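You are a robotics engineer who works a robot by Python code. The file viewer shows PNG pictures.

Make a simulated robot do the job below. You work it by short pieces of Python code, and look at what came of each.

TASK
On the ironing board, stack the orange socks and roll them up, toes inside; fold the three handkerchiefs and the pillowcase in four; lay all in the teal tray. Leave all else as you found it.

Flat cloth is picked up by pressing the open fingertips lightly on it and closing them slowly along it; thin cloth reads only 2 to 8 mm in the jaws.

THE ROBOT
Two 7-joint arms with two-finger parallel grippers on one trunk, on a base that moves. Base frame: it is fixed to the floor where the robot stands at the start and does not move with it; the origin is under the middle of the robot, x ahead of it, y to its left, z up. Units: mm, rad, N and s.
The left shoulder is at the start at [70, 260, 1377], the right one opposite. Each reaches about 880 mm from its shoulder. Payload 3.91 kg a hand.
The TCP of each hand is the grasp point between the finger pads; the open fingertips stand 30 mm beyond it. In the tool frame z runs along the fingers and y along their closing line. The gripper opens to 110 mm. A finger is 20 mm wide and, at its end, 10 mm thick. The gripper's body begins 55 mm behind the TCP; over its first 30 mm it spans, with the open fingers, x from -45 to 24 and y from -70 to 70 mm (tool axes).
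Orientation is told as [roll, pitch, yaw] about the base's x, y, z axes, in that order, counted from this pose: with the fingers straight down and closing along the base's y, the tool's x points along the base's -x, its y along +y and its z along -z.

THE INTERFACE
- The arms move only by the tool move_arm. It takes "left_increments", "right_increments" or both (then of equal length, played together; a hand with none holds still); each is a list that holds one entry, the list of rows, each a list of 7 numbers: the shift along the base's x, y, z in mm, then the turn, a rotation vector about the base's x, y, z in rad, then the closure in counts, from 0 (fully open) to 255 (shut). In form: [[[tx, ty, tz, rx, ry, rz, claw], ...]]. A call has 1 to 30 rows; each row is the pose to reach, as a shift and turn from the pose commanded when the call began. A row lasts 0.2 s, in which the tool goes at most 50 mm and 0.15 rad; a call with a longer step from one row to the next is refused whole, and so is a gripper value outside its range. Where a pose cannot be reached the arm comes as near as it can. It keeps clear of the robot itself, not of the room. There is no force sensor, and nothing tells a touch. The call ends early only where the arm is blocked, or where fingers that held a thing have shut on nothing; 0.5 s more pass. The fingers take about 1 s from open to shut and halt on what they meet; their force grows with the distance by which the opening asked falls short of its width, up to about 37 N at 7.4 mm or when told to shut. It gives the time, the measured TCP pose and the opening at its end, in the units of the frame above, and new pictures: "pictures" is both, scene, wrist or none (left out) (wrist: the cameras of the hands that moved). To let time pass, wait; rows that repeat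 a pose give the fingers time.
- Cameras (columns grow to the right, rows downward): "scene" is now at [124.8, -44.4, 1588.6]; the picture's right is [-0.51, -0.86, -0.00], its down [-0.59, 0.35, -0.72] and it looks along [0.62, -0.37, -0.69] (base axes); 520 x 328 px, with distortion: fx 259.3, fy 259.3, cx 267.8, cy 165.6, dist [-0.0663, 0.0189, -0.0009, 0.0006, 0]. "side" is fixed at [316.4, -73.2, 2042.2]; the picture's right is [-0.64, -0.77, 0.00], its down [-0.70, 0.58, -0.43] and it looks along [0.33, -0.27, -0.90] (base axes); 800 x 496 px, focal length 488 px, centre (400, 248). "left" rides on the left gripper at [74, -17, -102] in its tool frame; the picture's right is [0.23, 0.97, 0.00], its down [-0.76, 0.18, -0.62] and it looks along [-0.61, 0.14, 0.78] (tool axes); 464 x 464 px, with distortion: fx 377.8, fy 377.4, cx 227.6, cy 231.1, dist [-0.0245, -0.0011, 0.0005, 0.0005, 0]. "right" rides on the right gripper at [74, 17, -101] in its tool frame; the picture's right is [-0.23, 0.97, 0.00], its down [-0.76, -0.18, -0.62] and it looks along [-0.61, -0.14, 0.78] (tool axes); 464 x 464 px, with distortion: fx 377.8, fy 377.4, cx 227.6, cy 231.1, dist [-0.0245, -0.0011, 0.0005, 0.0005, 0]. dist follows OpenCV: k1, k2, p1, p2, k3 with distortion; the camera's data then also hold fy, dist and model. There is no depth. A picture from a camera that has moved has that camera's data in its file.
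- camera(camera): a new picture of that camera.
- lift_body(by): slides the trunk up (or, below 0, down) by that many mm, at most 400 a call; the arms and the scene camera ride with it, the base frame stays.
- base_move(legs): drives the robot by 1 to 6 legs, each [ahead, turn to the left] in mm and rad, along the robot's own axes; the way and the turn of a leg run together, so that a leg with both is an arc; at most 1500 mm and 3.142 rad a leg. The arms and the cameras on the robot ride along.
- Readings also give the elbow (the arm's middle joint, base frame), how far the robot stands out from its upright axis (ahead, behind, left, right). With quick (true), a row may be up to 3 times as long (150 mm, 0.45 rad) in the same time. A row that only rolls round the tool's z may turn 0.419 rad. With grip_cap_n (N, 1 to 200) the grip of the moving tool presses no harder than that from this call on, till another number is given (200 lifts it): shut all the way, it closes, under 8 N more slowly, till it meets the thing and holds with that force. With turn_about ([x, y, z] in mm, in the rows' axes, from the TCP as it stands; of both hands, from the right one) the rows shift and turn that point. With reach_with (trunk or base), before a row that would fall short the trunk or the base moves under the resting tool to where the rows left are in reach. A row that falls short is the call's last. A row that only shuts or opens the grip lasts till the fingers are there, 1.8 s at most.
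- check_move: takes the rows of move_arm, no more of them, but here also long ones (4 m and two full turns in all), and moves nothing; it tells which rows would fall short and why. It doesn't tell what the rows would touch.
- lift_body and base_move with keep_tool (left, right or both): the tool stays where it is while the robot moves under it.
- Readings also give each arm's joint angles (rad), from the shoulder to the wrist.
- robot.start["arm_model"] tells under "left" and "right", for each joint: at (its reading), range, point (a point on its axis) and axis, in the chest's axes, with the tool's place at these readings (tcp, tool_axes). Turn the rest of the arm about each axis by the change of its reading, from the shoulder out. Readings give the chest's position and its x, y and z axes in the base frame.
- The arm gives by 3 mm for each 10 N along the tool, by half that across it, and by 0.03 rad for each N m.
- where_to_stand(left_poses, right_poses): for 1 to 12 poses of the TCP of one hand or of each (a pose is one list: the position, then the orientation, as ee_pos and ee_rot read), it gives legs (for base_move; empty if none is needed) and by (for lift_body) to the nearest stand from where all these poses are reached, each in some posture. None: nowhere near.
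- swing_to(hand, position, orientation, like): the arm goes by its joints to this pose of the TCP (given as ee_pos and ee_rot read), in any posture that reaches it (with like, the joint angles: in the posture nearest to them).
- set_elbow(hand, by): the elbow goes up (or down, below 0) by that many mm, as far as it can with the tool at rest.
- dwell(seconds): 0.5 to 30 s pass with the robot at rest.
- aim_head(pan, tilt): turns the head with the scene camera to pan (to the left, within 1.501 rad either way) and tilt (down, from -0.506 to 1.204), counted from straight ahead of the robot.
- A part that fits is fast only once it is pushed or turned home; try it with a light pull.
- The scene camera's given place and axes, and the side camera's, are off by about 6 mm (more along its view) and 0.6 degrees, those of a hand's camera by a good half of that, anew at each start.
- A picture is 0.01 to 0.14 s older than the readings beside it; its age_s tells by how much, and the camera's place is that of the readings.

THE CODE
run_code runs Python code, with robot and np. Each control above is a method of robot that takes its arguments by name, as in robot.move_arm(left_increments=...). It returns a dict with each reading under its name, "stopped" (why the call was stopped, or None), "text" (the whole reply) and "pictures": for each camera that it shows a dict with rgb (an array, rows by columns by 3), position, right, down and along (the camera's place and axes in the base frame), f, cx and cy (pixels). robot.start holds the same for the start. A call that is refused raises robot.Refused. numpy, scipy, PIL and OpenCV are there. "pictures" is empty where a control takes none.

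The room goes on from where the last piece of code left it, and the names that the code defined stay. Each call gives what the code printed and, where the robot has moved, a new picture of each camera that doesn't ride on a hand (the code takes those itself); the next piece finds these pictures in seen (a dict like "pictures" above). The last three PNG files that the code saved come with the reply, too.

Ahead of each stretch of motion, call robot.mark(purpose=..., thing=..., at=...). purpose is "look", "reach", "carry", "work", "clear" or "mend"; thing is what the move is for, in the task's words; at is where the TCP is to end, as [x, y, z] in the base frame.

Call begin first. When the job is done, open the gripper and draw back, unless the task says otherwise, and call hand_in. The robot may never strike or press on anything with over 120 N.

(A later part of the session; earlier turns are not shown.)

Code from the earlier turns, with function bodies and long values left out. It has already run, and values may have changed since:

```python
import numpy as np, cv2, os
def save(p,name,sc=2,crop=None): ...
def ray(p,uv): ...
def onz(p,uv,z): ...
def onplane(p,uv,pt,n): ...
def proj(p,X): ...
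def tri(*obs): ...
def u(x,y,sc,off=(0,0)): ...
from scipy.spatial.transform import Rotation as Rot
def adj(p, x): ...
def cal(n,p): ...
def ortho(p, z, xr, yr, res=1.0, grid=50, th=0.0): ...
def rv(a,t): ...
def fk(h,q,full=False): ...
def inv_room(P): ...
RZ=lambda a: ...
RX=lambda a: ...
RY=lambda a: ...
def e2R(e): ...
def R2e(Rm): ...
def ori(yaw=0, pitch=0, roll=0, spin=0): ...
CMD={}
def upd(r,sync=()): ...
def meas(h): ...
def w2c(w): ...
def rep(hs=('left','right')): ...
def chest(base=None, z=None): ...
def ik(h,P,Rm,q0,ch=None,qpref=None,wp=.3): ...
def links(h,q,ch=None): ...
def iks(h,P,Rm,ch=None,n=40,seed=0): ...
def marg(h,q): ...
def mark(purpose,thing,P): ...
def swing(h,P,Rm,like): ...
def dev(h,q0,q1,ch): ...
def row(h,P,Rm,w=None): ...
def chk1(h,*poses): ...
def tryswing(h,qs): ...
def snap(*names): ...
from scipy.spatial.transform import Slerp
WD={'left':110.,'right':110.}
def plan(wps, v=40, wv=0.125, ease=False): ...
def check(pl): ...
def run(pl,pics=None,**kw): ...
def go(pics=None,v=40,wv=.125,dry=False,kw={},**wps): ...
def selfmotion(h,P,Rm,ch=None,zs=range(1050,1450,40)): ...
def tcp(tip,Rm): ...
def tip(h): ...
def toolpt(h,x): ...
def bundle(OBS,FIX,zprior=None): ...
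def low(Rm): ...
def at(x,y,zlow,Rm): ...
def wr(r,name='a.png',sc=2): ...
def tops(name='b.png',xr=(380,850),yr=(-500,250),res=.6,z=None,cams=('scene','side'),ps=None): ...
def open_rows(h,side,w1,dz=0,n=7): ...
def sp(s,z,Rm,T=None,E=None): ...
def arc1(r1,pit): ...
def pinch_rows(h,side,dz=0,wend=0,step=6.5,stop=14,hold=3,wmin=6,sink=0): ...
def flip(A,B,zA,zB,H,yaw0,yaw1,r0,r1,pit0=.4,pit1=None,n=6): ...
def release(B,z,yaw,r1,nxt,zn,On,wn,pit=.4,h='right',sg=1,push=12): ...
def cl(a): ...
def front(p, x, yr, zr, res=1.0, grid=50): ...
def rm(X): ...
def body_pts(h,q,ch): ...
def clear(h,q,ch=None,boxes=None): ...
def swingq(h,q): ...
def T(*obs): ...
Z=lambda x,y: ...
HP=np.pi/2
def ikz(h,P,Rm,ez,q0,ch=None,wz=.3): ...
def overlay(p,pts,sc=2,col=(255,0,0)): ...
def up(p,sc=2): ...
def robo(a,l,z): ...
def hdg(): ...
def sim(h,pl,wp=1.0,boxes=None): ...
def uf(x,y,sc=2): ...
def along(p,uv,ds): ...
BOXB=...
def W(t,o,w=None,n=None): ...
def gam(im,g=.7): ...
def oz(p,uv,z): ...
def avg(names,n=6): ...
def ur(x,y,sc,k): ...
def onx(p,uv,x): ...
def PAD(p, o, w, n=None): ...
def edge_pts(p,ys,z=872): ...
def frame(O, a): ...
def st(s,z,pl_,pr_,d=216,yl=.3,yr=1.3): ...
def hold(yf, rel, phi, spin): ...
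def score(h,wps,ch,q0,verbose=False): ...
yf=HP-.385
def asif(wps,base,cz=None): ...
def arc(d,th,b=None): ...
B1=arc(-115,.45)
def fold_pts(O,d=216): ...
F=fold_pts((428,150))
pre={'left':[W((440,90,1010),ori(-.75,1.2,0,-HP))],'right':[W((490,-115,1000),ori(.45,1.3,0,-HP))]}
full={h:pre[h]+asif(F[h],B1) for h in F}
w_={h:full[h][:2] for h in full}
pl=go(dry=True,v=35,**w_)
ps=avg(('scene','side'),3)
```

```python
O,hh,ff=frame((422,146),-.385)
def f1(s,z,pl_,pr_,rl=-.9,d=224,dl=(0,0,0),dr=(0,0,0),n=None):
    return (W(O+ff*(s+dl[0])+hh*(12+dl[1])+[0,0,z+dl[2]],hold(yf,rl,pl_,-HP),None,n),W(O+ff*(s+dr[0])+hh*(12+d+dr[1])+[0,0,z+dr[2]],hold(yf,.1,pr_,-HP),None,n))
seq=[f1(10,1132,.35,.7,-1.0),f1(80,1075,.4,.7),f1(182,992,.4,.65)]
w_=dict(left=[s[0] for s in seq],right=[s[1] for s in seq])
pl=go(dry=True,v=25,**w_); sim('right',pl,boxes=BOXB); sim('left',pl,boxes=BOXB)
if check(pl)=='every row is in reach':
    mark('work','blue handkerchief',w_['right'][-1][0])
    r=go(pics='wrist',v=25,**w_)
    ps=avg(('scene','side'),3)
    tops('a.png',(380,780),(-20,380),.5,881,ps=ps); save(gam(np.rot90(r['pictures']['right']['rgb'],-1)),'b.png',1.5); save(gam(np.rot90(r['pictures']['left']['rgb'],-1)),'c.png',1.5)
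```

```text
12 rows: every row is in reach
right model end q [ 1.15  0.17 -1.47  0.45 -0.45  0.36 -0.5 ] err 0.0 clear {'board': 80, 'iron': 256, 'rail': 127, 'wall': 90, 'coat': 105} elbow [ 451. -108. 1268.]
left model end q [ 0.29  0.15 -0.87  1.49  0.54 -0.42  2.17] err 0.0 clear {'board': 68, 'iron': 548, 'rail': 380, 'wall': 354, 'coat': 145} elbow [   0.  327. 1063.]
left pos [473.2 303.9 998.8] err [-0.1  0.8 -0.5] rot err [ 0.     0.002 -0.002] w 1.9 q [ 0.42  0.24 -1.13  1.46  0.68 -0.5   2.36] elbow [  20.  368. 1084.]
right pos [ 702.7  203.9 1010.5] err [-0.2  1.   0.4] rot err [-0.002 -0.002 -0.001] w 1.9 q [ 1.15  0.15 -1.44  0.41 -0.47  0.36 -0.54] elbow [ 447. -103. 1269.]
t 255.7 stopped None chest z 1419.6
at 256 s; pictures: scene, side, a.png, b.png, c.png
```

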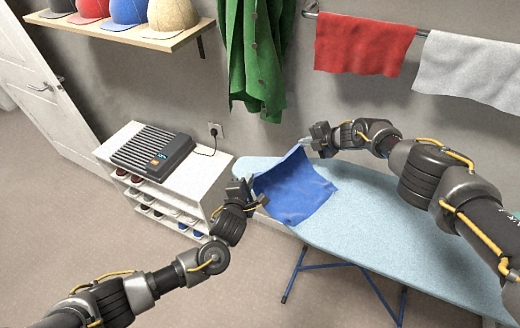

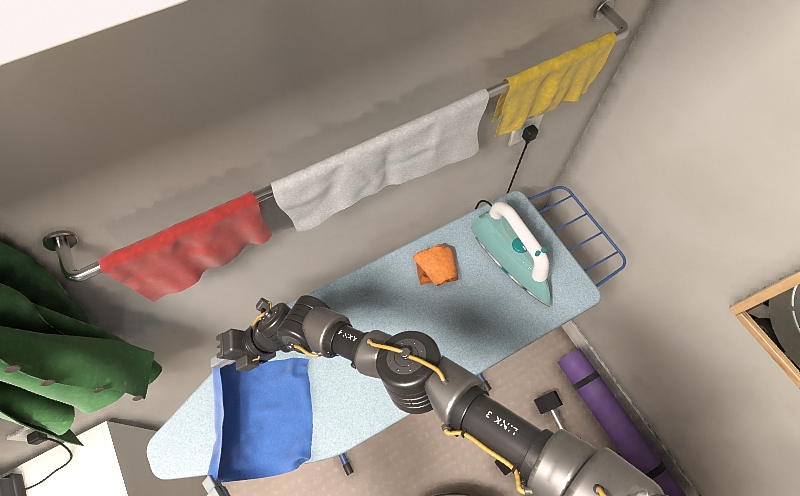

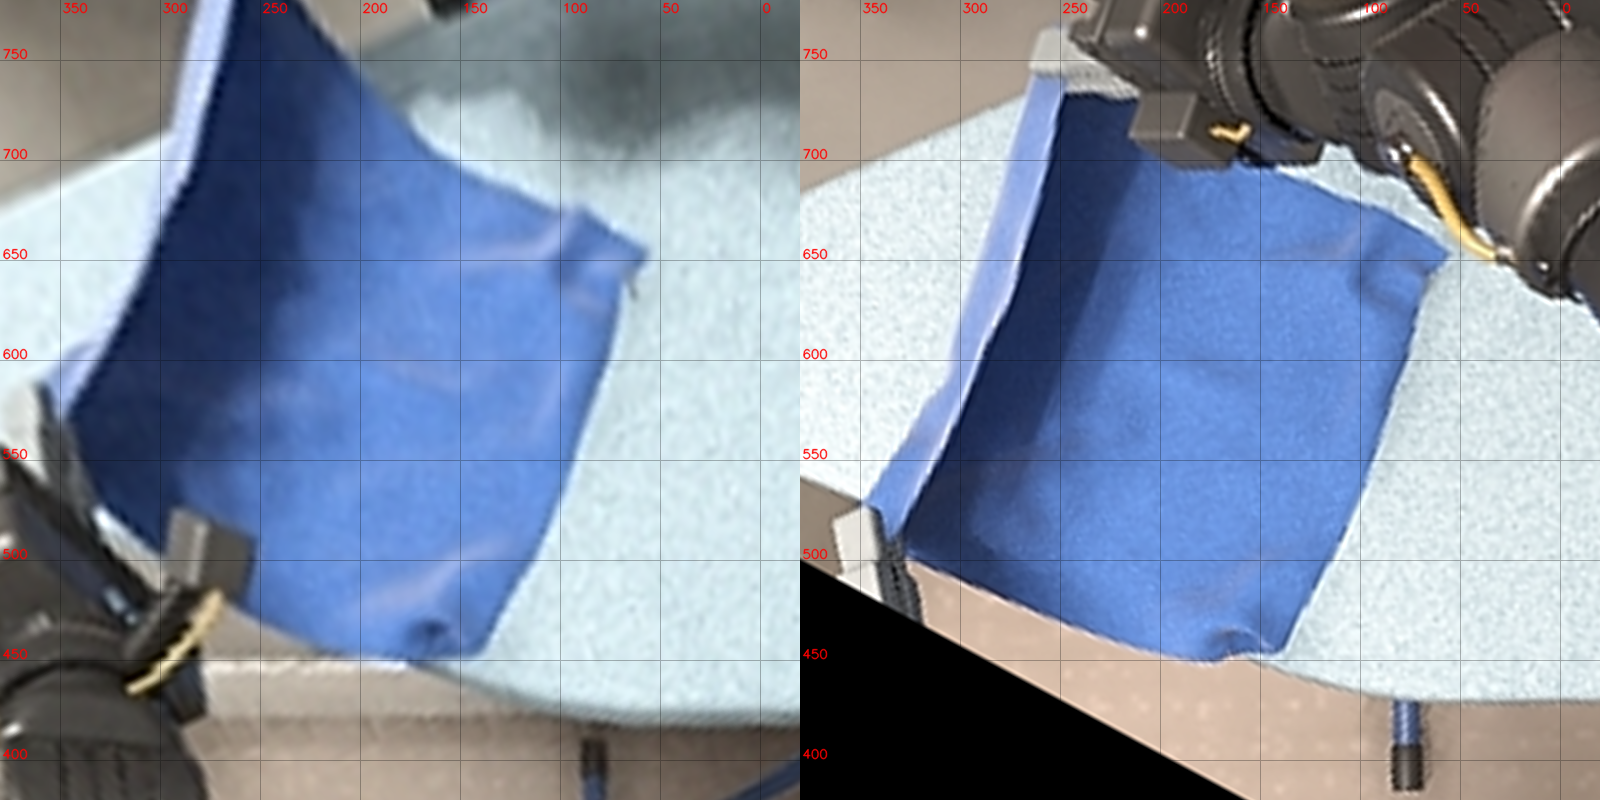

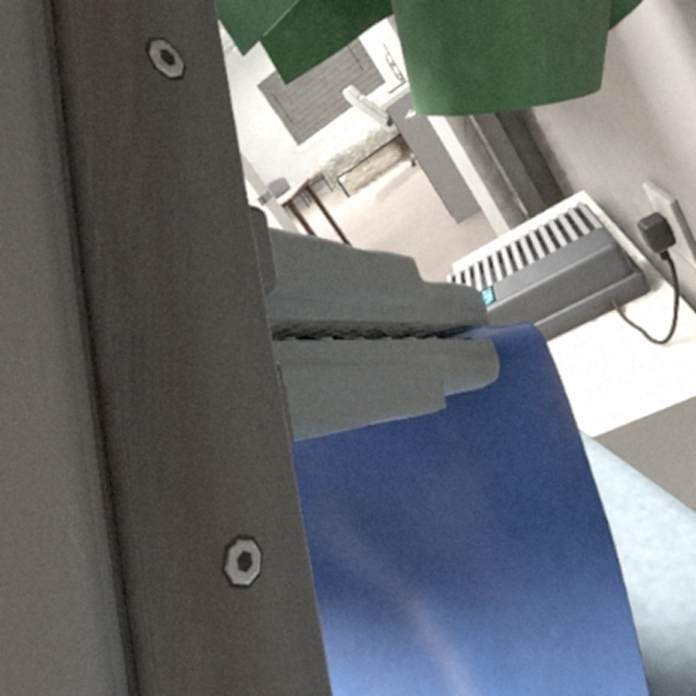

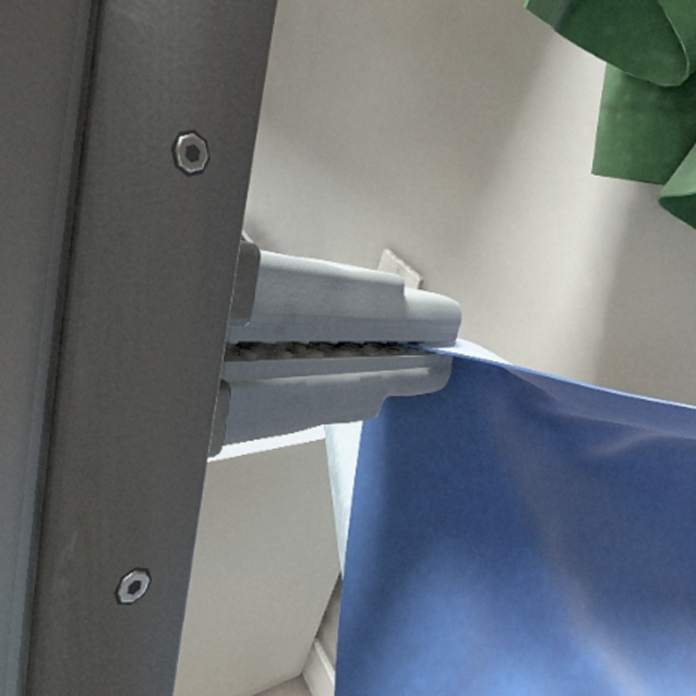

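```python
ps=avg(('scene','side'),6)
save(ps['side'],'a.png',12,(265,435,335,490)); save(ps['scene'],'b.png',10,(260,170,350,240))
```

```text
at 256 s; pictures: a.png, b.png
```

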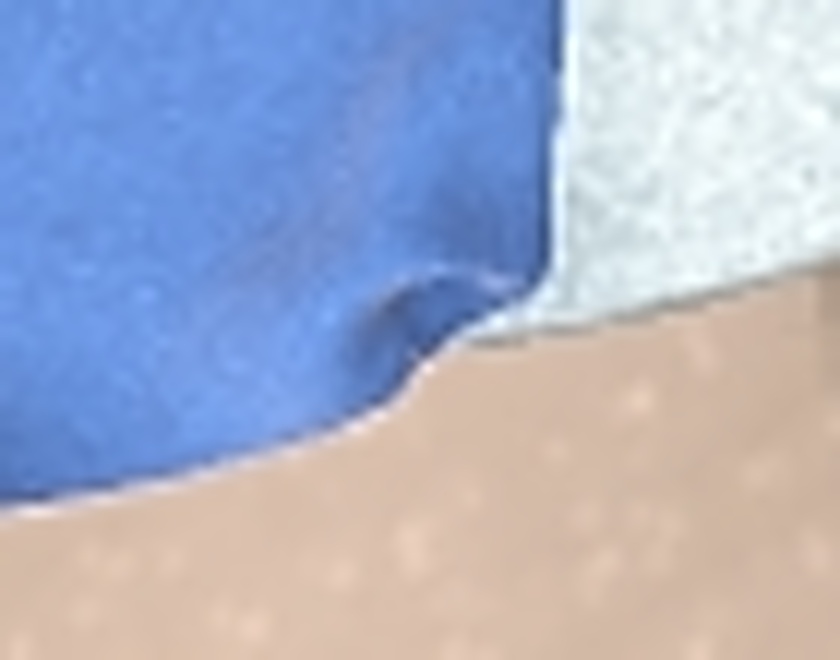

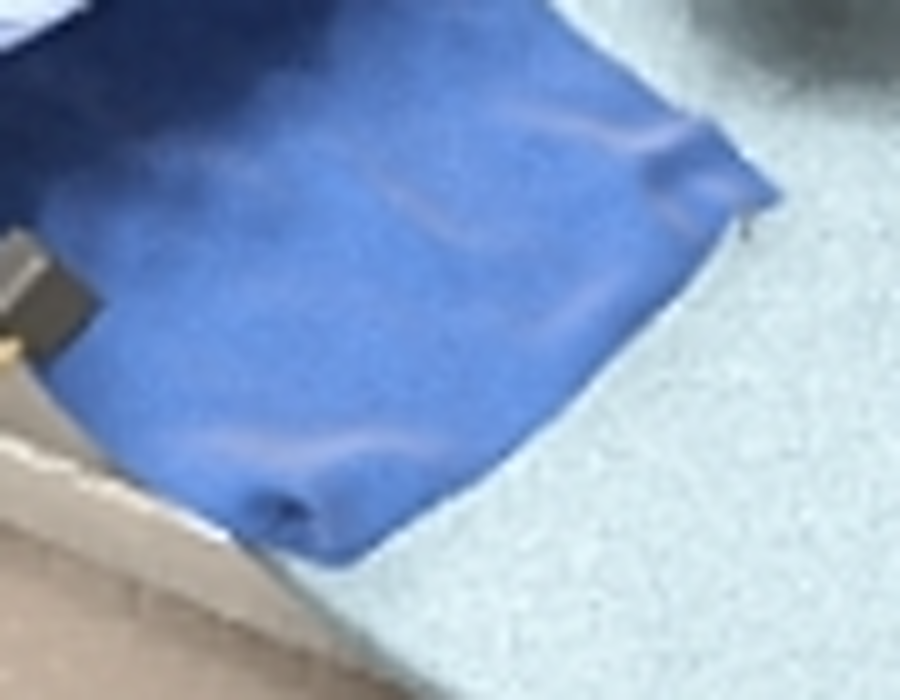

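```python
seq=[f1(130,980,.4,.65),f1(75,952,.35,.65),f1(36,910,.3,.65),f1(19,894,.3,.65,n=2)]
w_=dict(left=[s[0] for s in seq],right=[s[1] for s in seq])
pl=go(dry=True,v=25,**w_); sim('right',pl,boxes=BOXB); sim('left',pl,boxes=BOXB)
if check(pl)=='every row is in reach':
    mark('work','blue handkerchief',w_['right'][-1][0])
    r=go(pics='wrist',v=25,**w_)
    ps=avg(('scene','side'),3)
    tops('a.png',(380,780),(-20,380),.5,884,ps=ps); save(gam(np.rot90(r['pictures']['right']['rgb'],-1)),'b.png',1.5); save(gam(np.rot90(r['pictures']['left']['rgb'],-1)),'c.png',1.5)
```

```text
11 rows: every row is in reach
right model end q [ 0.82  0.57 -1.29  0.98 -0.36  0.21 -0.65] err 0.0 clear {'board': -10, 'iron': 197, 'rail': 183, 'wall': 97, 'coat': 119} elbow [ 426. -280. 1197.]
left model end q [ 0.13 -0.12 -1.08  1.08  0.87 -0.02  2.1 ] err 0.0 clear {'board': -10, 'iron': 518, 'rail': 435, 'wall': 361, 'coat': 153} elbow [ -14.  204. 1052.]
left pos [412.4 152.5 899.5] err [ 0.6  1.1 -0. ] rot err [-0.002 -0.001 -0.002] w 1.9 q [ 0.22 -0.08 -1.3   1.03  1.   -0.15  2.26] elbow [   6.  226. 1056.]
right pos [641.7  52.7 912.6] err [0.  0.9 0.5] rot err [-0.002 -0.002 -0.001] w 1.9 q [ 0.83  0.56 -1.32  0.98 -0.34  0.21 -0.63] elbow [ 428. -281. 1200.]
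t 258.5 stopped None chest z 1420.2
at 258 s; pictures: scene, side, a.png, b.png, c.png
```

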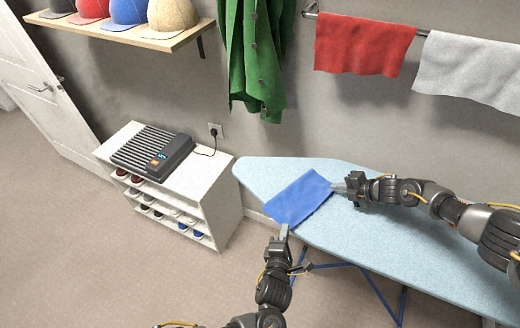

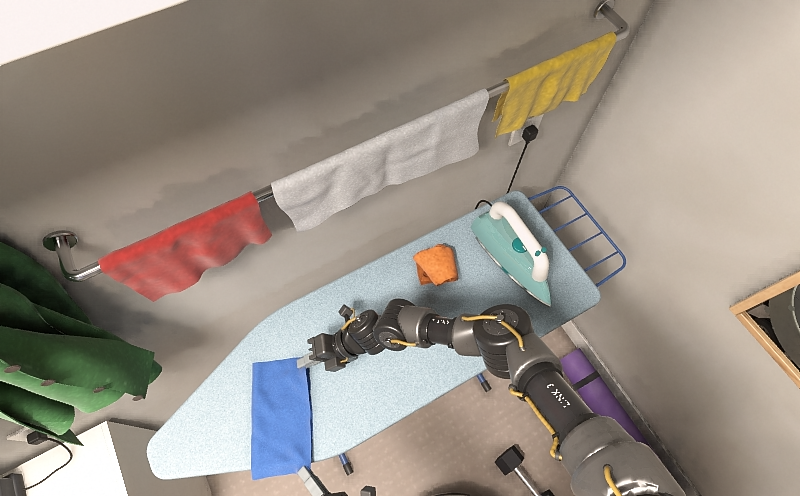

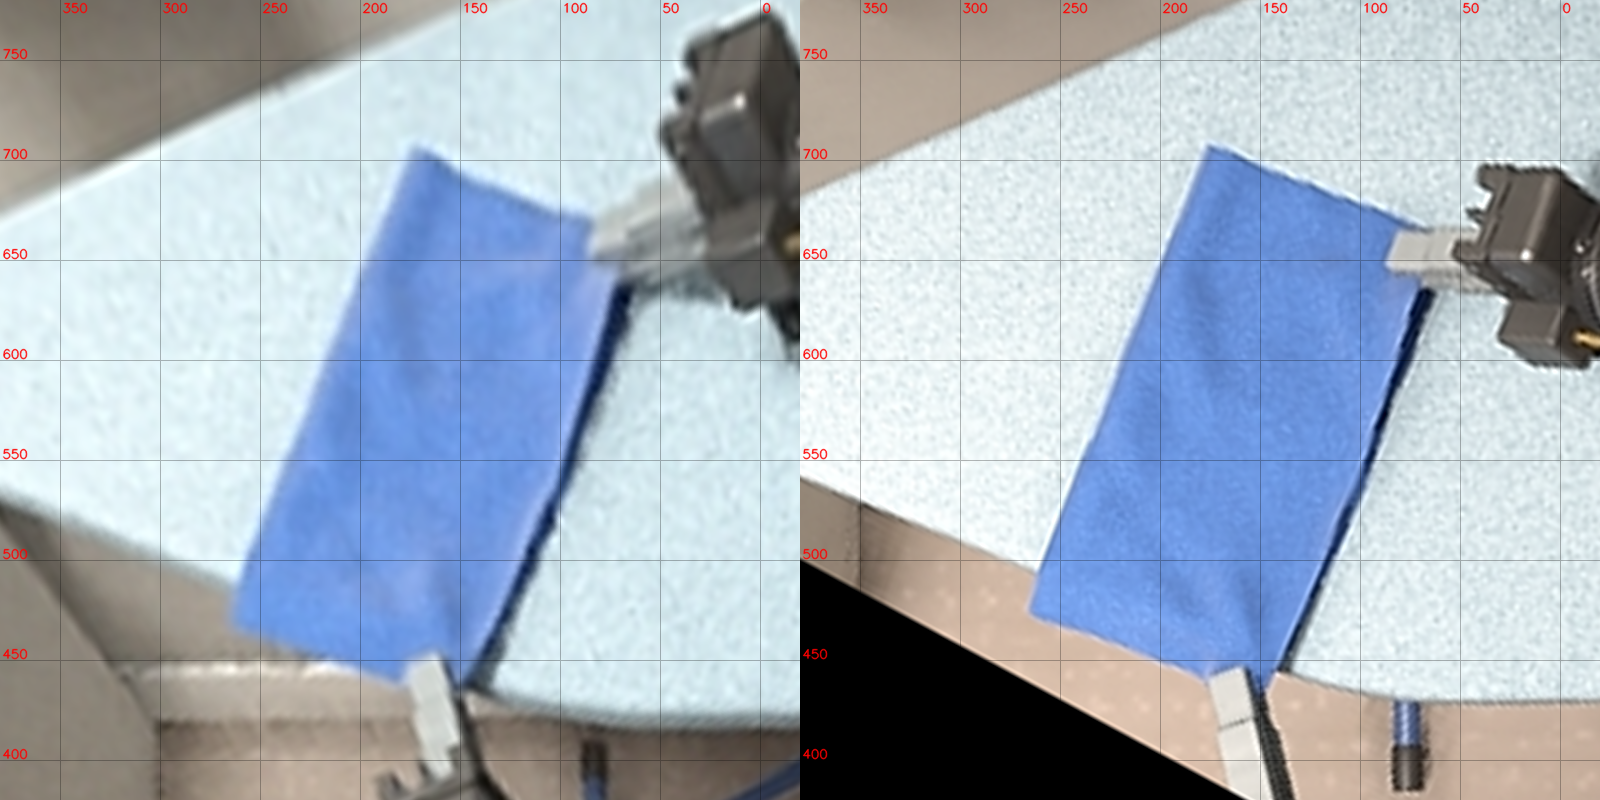

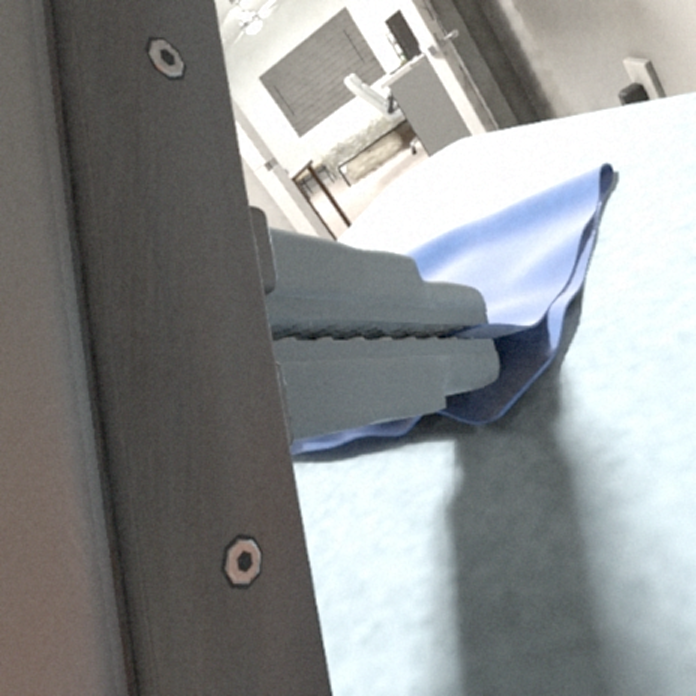

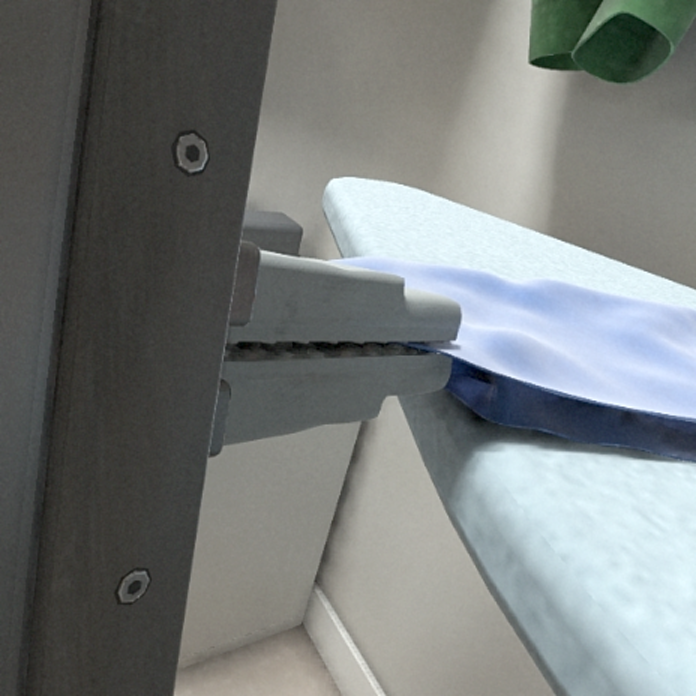

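```python
def padpt(h):
    P,o=CMD[h]; d=o[:,1] if o[2,1]<0 else -o[:,1]
    return P+30*o[:,2]+d*max(WD[h],2)/2
def Fp(s,h_,z): return O+ff*s+hh*h_+[0,0,z]
def mid(a,b,t): return Slerp([0,1],Rot.from_matrix([a,b]))(t).as_matrix()
pL,oL=padpt('left'),CMD['left'][1]; pR,oR=padpt('right'),CMD['right'][1]
dL=oL[:,2]*[1,1,0]; dL/=np.linalg.norm(dL)
gL=ori(-.6,1.5,0,-HP); gR=ori(.5,1.5,0,-HP)
wl_=[PAD(pL,oL,16,2),PAD(pL-24*dL-[0,0,2],oL,22),PAD(Fp(50,-35,880),mid(oL,gL,.5),34),PAD(Fp(108,-25,865),gL,40),PAD(Fp(108,-22,862),gL,40)]
wr_=[PAD(pR,oR,16,2),PAD(pR-24*ff+[0,0,1],oR,22),PAD(Fp(-45,170,950),mid(oR,gR,.3),34),PAD(Fp(-25,-5,930),mid(oR,gR,.85),40),PAD(Fp(22,-22,862),gR,40)]
w_=dict(left=wl_,right=wr_)
pl=go(dry=True,**w_)
for h in ('left','right'):
    qs=sim(h,pl,boxes=BOXB)
    for q in qs[::3]+[qs[-1]]: print('   ',q.round(2),links(h,q)[1:4].round().tolist())
g2=lambda a,z:(W(Fp(108,a,z),gL,0),W(Fp(28,a,z),gR,0))
seq=[g2(15,885),g2(40,1000),g2(0,1110),g2(170,990),g2(15,892)]
pl=go(dry=True,left=wl_+[s[0] for s in seq],right=wr_+[s[1] for s in seq])
for h in ('left','right'):
    qs=sim(h,pl,boxes=BOXB)
    for q in qs[-22::3]+[qs[-1]]: print('   ',q.round(2),links(h,q)[1:4].round().tolist())
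```

```text
15 rows: every row is in reach
left model end q [ 0.46  0.3  -1.05  0.87 -0.12  0.68  2.03] err 0.0 clear {'board': -10, 'iron': 519, 'rail': 538, 'wall': 415, 'coat': 266} elbow [  23.  395. 1095.]
    [ 0.2  -0.08 -1.25  1.06  0.97 -0.13  2.21] [[1.0, 223.0, 1055.0], [157.0, 88.0, 944.0], [232.0, 104.0, 939.0]]
    [ 0.13  0.03 -1.2   1.23  0.85 -0.05  2.11] [[-39.0, 250.0, 1046.0], [124.0, 116.0, 945.0], [200.0, 126.0, 937.0]]
    [ 0.21  0.28 -1.17  1.3   0.49  0.14  2.18] [[-53.0, 351.0, 1060.0], [119.0, 251.0, 937.0], [195.0, 244.0, 919.0]]
    [ 0.35  0.34 -1.11  1.11  0.17  0.44  2.18] [[-19.0, 394.0, 1081.0], [161.0, 348.0, 939.0], [230.0, 336.0, 906.0]]
    [ 0.46  0.31 -1.1   0.89 -0.05  0.67  2.09] [[22.0, 400.0, 1097.0], [200.0, 392.0, 945.0], [261.0, 379.0, 899.0]]
    [ 0.46  0.3  -1.05  0.87 -0.12  0.68  2.03] [[23.0, 395.0, 1095.0], [203.0, 392.0, 945.0], [262.0, 377.0, 898.0]]
right model end q [ 0.04 -0.1  -0.98  1.01  0.96  0.21 -1.22] err 0.0 clear {'board': -10, 'iron': 146, 'rail': 285, 'wall': 150, 'coat': 278} elbow [ 126. -154. 1048.]
    [ 0.83  0.56 -1.32  0.97 -0.35  0.21 -0.63] [[429.0, -278.0, 1200.0], [578.0, -140.0, 1083.0], [604.0, -91.0, 1029.0]]
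    [ 0.74  0.69 -1.25  1.24 -0.27  0.07 -0.61] [[412.0, -332.0, 1197.0], [546.0, -174.0, 1088.0], [570.0, -117.0, 1041.0]]
    [ 0.52  0.81 -1.18  1.69  0.03 -0.29 -0.65] [[369.0, -392.0, 1182.0], [447.0, -192.0, 1090.0], [468.0, -121.0, 1067.0]]
    [ 0.16  0.52 -1.19  1.82  0.72 -0.41 -1.21] [[254.0, -346.0, 1084.0], [257.0, -122.0, 1016.0], [303.0, -60.0, 1023.0]]
    [ 0.02  0.14 -1.1   1.49  0.95 -0.08 -1.38] [[152.0, -240.0, 1042.0], [163.0, -19.0, 967.0], [227.0, 25.0, 963.0]]
    [ 0.04 -0.1  -0.98  1.01  0.96  0.21 -1.22] [[126.0, -154.0, 1048.0], [150.0, 39.0, 918.0], [218.0, 70.0, 897.0]]
37 rows: left hand would fall short: row 26, 27 (row 26: the arm is stretched; short by 16.0 mm and 0.0 rad; another posture of the arm reaches the last pose; with reach_with the robot looks for a place from which the rows are in reach)
left model end q [ 0.52  0.23 -1.06  0.79 -0.12  0.67  2.05] err 0.0 clear {'board': -17, 'iron': 519, 'rail': 346, 'wall': 238, 'coat': 96} elbow [  53.  381. 1102.]
    [ 0.52  0.2  -1.04  0.73 -0.15  0.7   2.01] [[59.0, 374.0, 1101.0], [237.0, 378.0, 950.0], [295.0, 364.0, 901.0]]
    [ 0.5   0.33 -0.89  1.25 -0.27  0.3   2.08] [[30.0, 416.0, 1109.0], [253.0, 387.0, 1041.0], [319.0, 355.0, 1016.0]]
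    [ 0.45  0.46 -0.73  1.66 -0.4   0.04  2.21] [[-8.0, 450.0, 1116.0], [223.0, 410.0, 1123.0], [287.0, 368.0, 1114.0]]
    [ 0.46  0.36 -0.68  1.56 -0.47  0.04  2.14] [[16.0, 426.0, 1109.0], [248.0, 399.0, 1116.0], [313.0, 357.0, 1108.0]]
    [ 0.65  0.09 -0.76  0.95 -0.43  0.28  1.95] [[117.0, 360.0, 1132.0], [343.0, 353.0, 1071.0], [408.0, 319.0, 1045.0]]
    [ 0.84 -0.15 -1.15  0.24 -0.09  0.75  2.2 ] [[191.0, 289.0, 1181.0], [374.0, 312.0, 1037.0], [436.0, 307.0, 990.0]]
    [ 0.74 -0.06 -1.17  0.35 -0.04  0.77  2.19] [[157.0, 310.0, 1149.0], [332.0, 328.0, 995.0], [393.0, 325.0, 947.0]]
    [ 0.52  0.23 -1.06  0.79 -0.12  0.67  2.05] [[53.0, 381.0, 1102.0], [235.0, 379.0, 954.0], [295.0, 364.0, 908.0]]
    [ 0.52  0.23 -1.06  0.79 -0.12  0.67  2.05] [[53.0, 381.0, 1102.0], [235.0, 379.0, 954.0], [295.0, 364.0, 908.0]]
right model end q [ 0.07 -0.05 -0.95  1.08  0.9   0.16 -1.23] err 0.0 clear {'board': -17, 'iron': 146, 'rail': 285, 'wall': 150, 'coat': 218} elbow [ 146. -168. 1046.]
    [ 0.09 -0.06 -0.97  1.02  0.92  0.17 -1.19] [[149.0, -163.0, 1047.0], [185.0, 29.0, 918.0], [254.0, 61.0, 901.0]]
    [ 0.08  0.09 -0.98  1.58  0.91 -0.16 -1.48] [[172.0, -215.0, 1044.0], [210.0, 14.0, 1009.0], [277.0, 52.0, 1016.0]]
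    [ 0.05  0.01 -0.98  1.91  0.98 -0.32 -1.85] [[145.0, -192.0, 1043.0], [177.0, 34.0, 1096.0], [246.0, 64.0, 1114.0]]
    [ 0.07  0.05 -0.93  1.9   0.93 -0.34 -1.78] [[161.0, -203.0, 1043.0], [203.0, 23.0, 1088.0], [271.0, 54.0, 1108.0]]
    [ 0.17  0.21 -0.83  1.64  0.73 -0.27 -1.39] [[224.0, -244.0, 1055.0], [301.0, -24.0, 1030.0], [366.0, 16.0, 1045.0]]
    [ 0.21  0.22 -0.82  1.4   0.68 -0.12 -1.22] [[237.0, -239.0, 1058.0], [328.0, -36.0, 987.0], [395.0, 4.0, 990.0]]
    [ 0.17  0.13 -0.87  1.25  0.76  0.   -1.21] [[208.0, -214.0, 1050.0], [284.0, -16.0, 953.0], [352.0, 22.0, 947.0]]
    [ 0.07 -0.05 -0.95  1.08  0.9   0.16 -1.23] [[146.0, -168.0, 1046.0], [186.0, 29.0, 925.0], [254.0, 61.0, 908.0]]
    [ 0.07 -0.05 -0.95  1.08  0.9   0.16 -1.23] [[146.0, -168.0, 1046.0], [186.0, 29.0, 925.0], [254.0, 61.0, 908.0]]
at 258 s; pictures: scene, side
```

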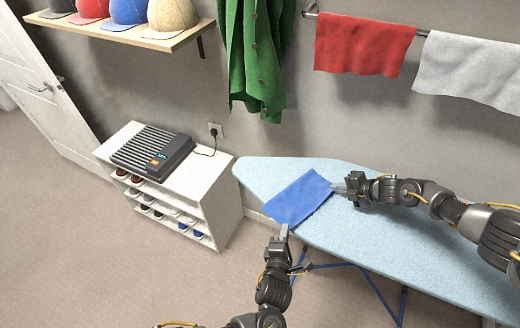

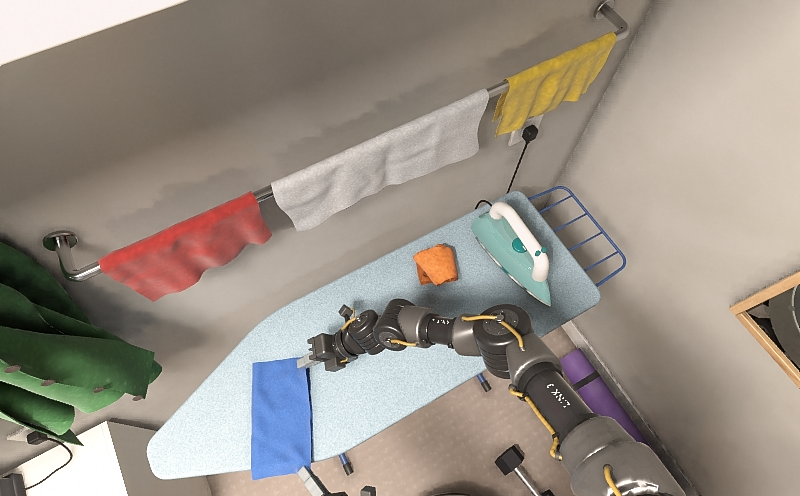

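```python
mark('reach','blue handkerchief',wr_[-1][0])
r=go(pics='wrist',left=wl_,right=wr_)
ps=avg(('scene','side'),3)
tops('a.png',(380,780),(-20,380),.5,884,ps=ps); save(gam(np.rot90(r['pictures']['right']['rgb'],-1)),'b.png',2); save(gam(np.rot90(r['pictures']['left']['rgb'],-1)),'c.png',2)
```

```text
left pos [418.7 270.8 883.9] err [ 0.   0.3 -0.2] rot err [-0.003 -0.001  0.002] w 38.5 q [ 0.57  0.3  -1.52  0.8   0.44  0.66  2.52] elbow [  43.  402. 1109.]
right pos [384.6 162.  884.8] err [-0.3  1.   0.7] rot err [ 0.004 -0.003  0.   ] w 40.3 q [ 0.11 -0.09 -1.15  0.93  1.09  0.11 -1.09] elbow [ 146. -149. 1050.]
t 262.1 stopped None chest z 1420.1
at 262 s; pictures: scene, side, a.png, b.png, c.png
```

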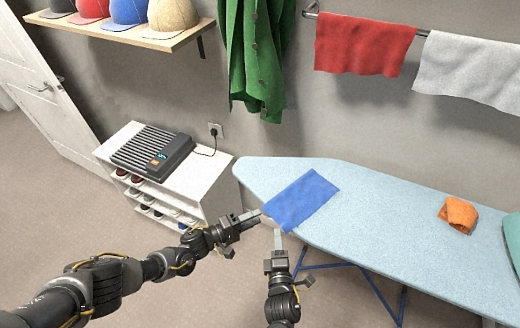

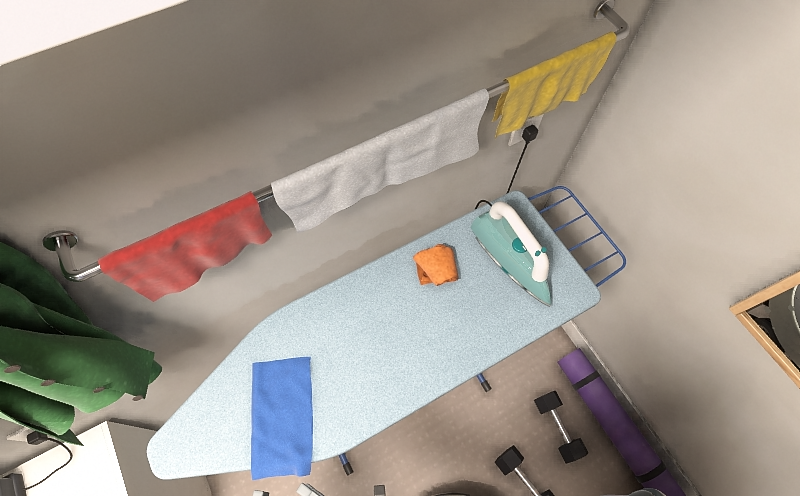

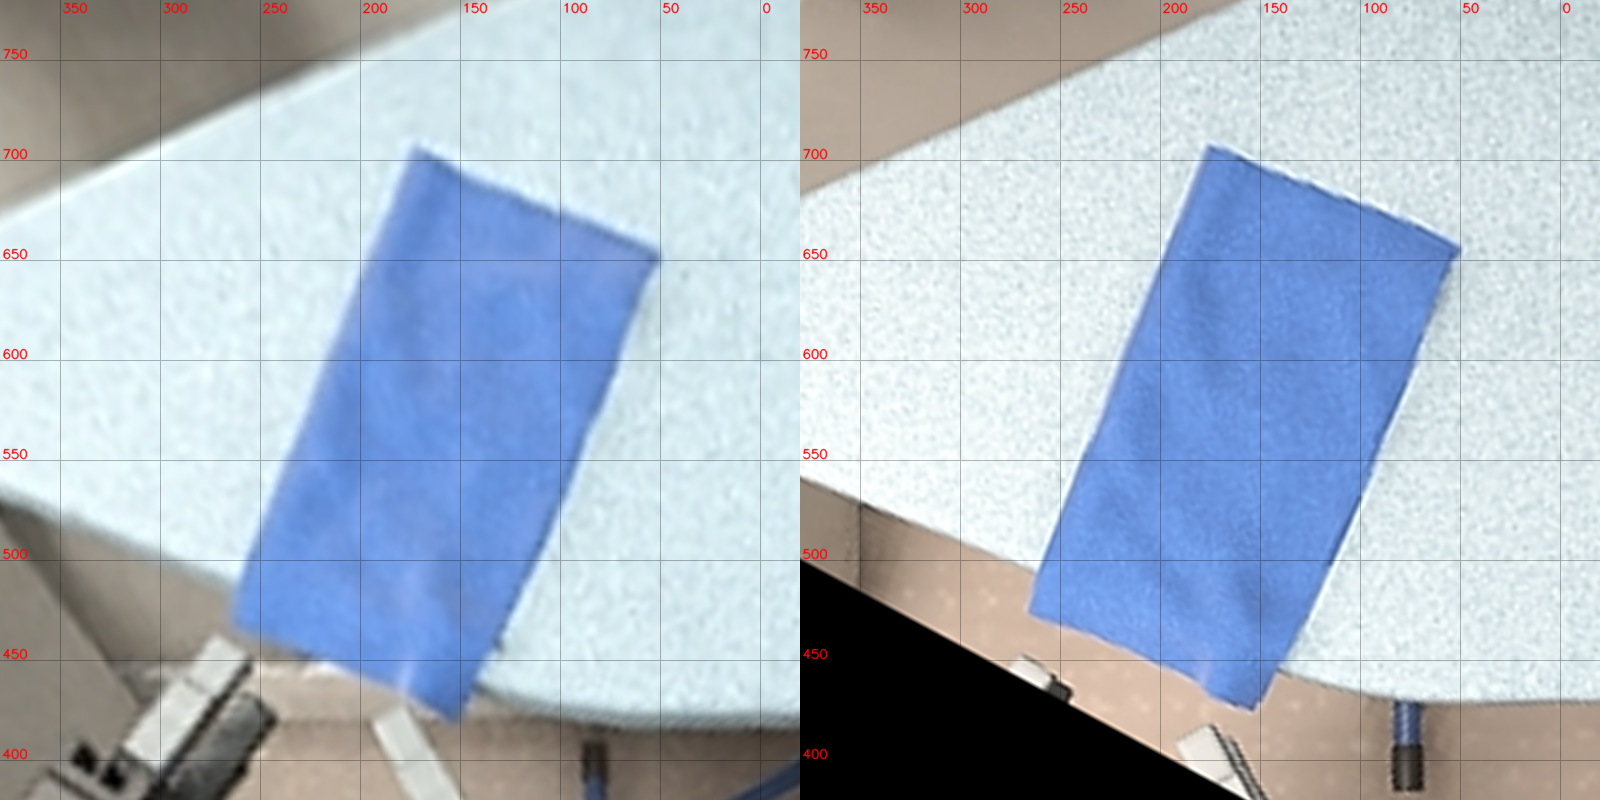

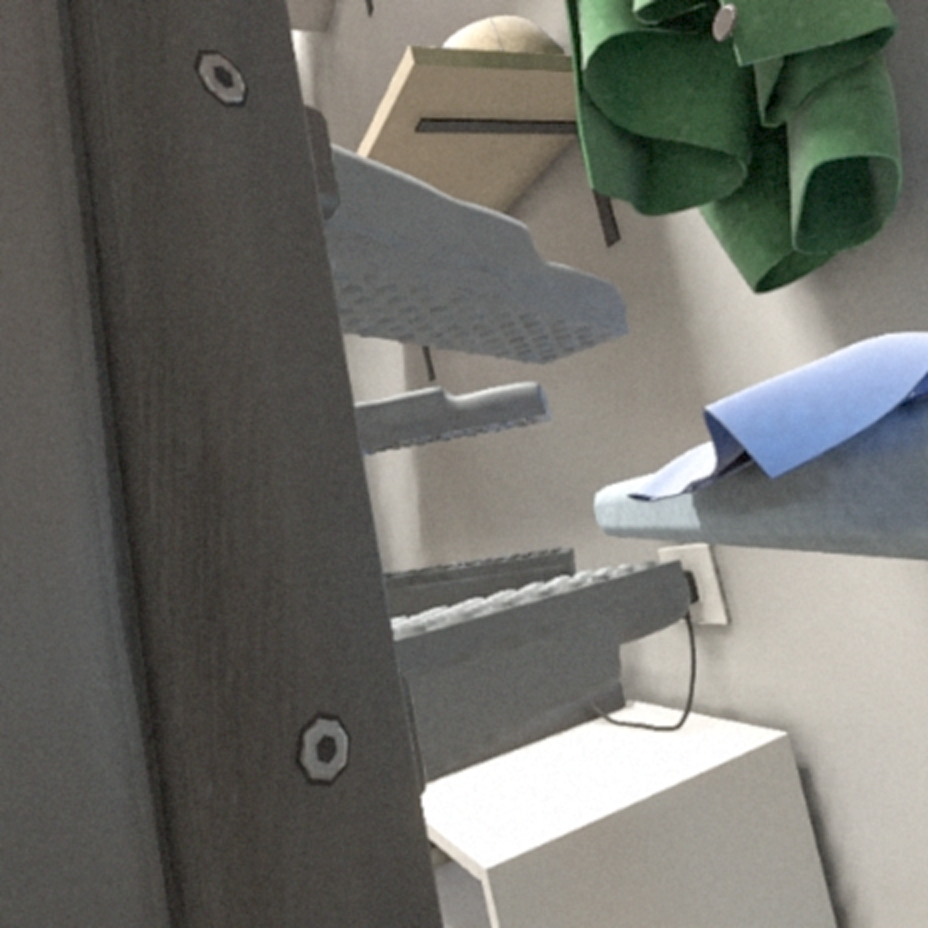

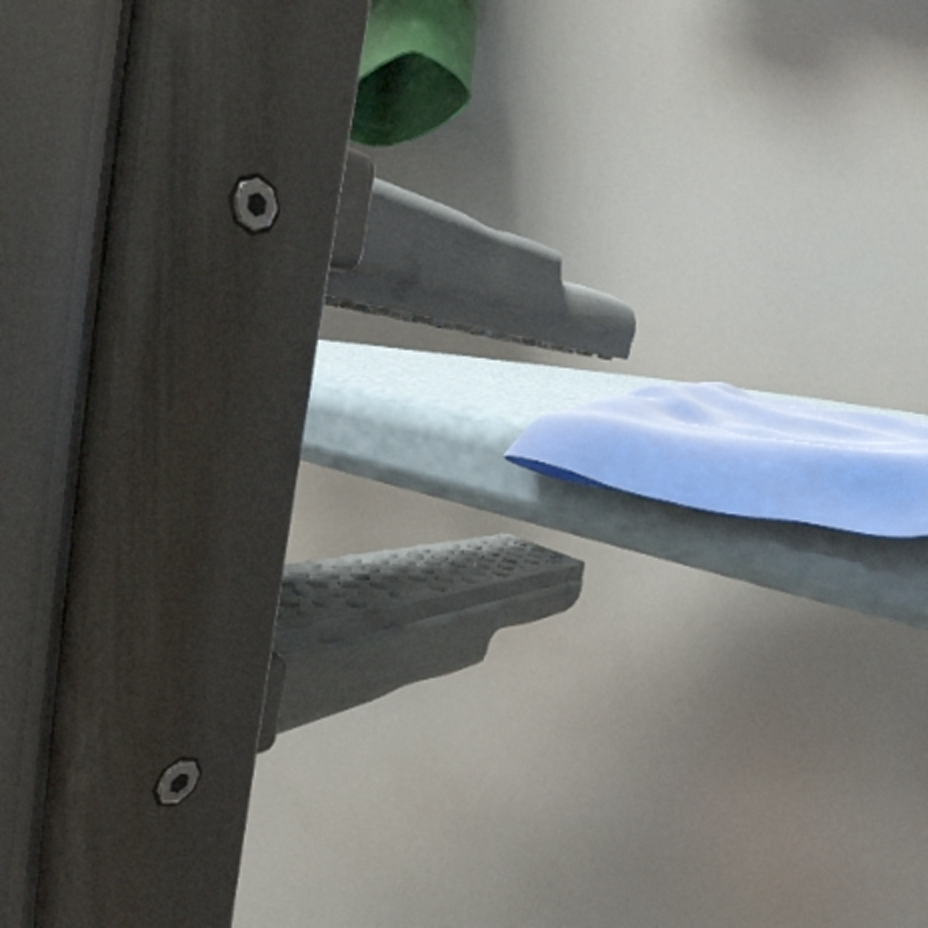

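```python
gL=ori(-.6,1.52,0,-HP); gR=ori(.42,1.52,0,-HP)
wl_=[PAD(Fp(116,13,864),gL,38,2),PAD(Fp(116,16,881),gL,20,2),PAD(Fp(116,16.5,882),gL,6,2),PAD(Fp(116,16.5,882),gL,0,2)]
wr_=[PAD(Fp(44,9,864),gR,40,2),PAD(Fp(42,11.5,882),gR,22,2),PAD(Fp(42,12,883),gR,6,2),PAD(Fp(42,12,883),gR,0,2)]
mark('reach','blue handkerchief',wr_[-1][0])
r=go(pics='wrist',left=wl_,right=wr_)
save(gam(np.rot90(r['pictures']['right']['rgb'],-1)),'b.png',2); save(gam(np.rot90(r['pictures']['left']['rgb'],-1)),'c.png',2)
ps=snap('side'); save(ps['side'],'a.png',8,(235,430,335,496))
```

```text
8 rows: right hand would fall short: row 1 (row 1: the arm would meet the robot's body; short by 7.0 mm and 0.017 rad; the last pose is in reach with the trunk moved by -50.0 mm; with reach_with the robot looks for a place from which the rows are in reach)
Traceback (most recent call last):
  File "code135", line 6, in <module>
    r=go(pics='wrist',left=wl_,right=wr_)
  File "code21", line 51, in go
    raise RuntimeError('not in reach')
RuntimeError: not in reach
at 262 s; pictures: scene, side
```

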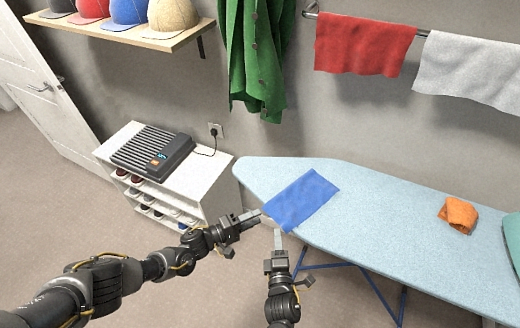

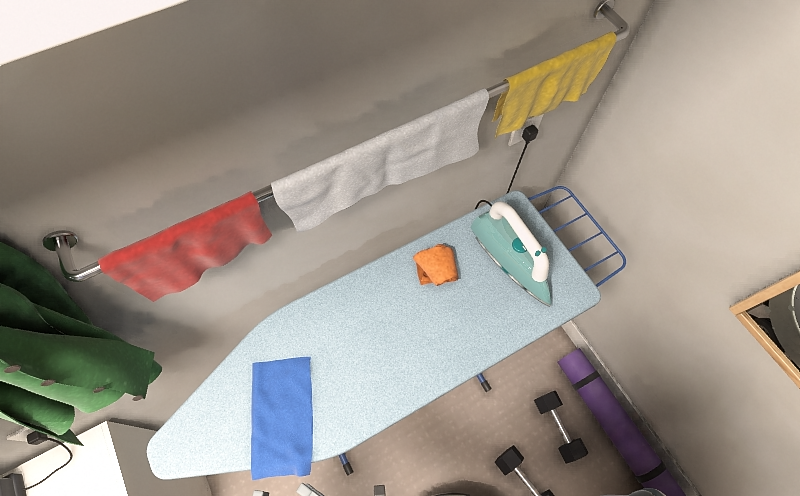

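```python
gR=ori(.53,1.5,0,-HP)
wr_=[PAD(Fp(44,8,864),gR,40,2),PAD(Fp(44,11,882),gR,22,2),PAD(Fp(44,11.5,883),gR,6,2),PAD(Fp(44,11.5,883),gR,0,2)]
mark('reach','blue handkerchief',wr_[-1][0])
r=go(pics='wrist',left=wl_,right=wr_)
save(gam(np.rot90(r['pictures']['right']['rgb'],-1)),'b.png',2); save(gam(np.rot90(r['pictures']['left']['rgb'],-1)),'c.png',2)
ps=snap('side'); save(ps['side'],'a.png',8,(235,430,335,496))
```

```text
left pos [456.1 265.5 884.5] err [-0.   1.3 -0. ] rot err [-0.002  0.001 -0.001] w 2.2 q [ 0.6   0.16 -1.44  0.55  0.38  0.8   2.51] elbow [  81.  358. 1110.]
right pos [423.1 168.5 886.4] err [-0.4  1.1  0.3] rot err [0.001 0.004 0.003] w 1.9 q [ 0.18 -0.06 -1.13  0.92  1.    0.09 -1.06] elbow [ 173. -151. 1052.]
t 265.3 stopped None chest z 1420.0
at 265 s; pictures: scene, side, b.png, c.png, a.png
```

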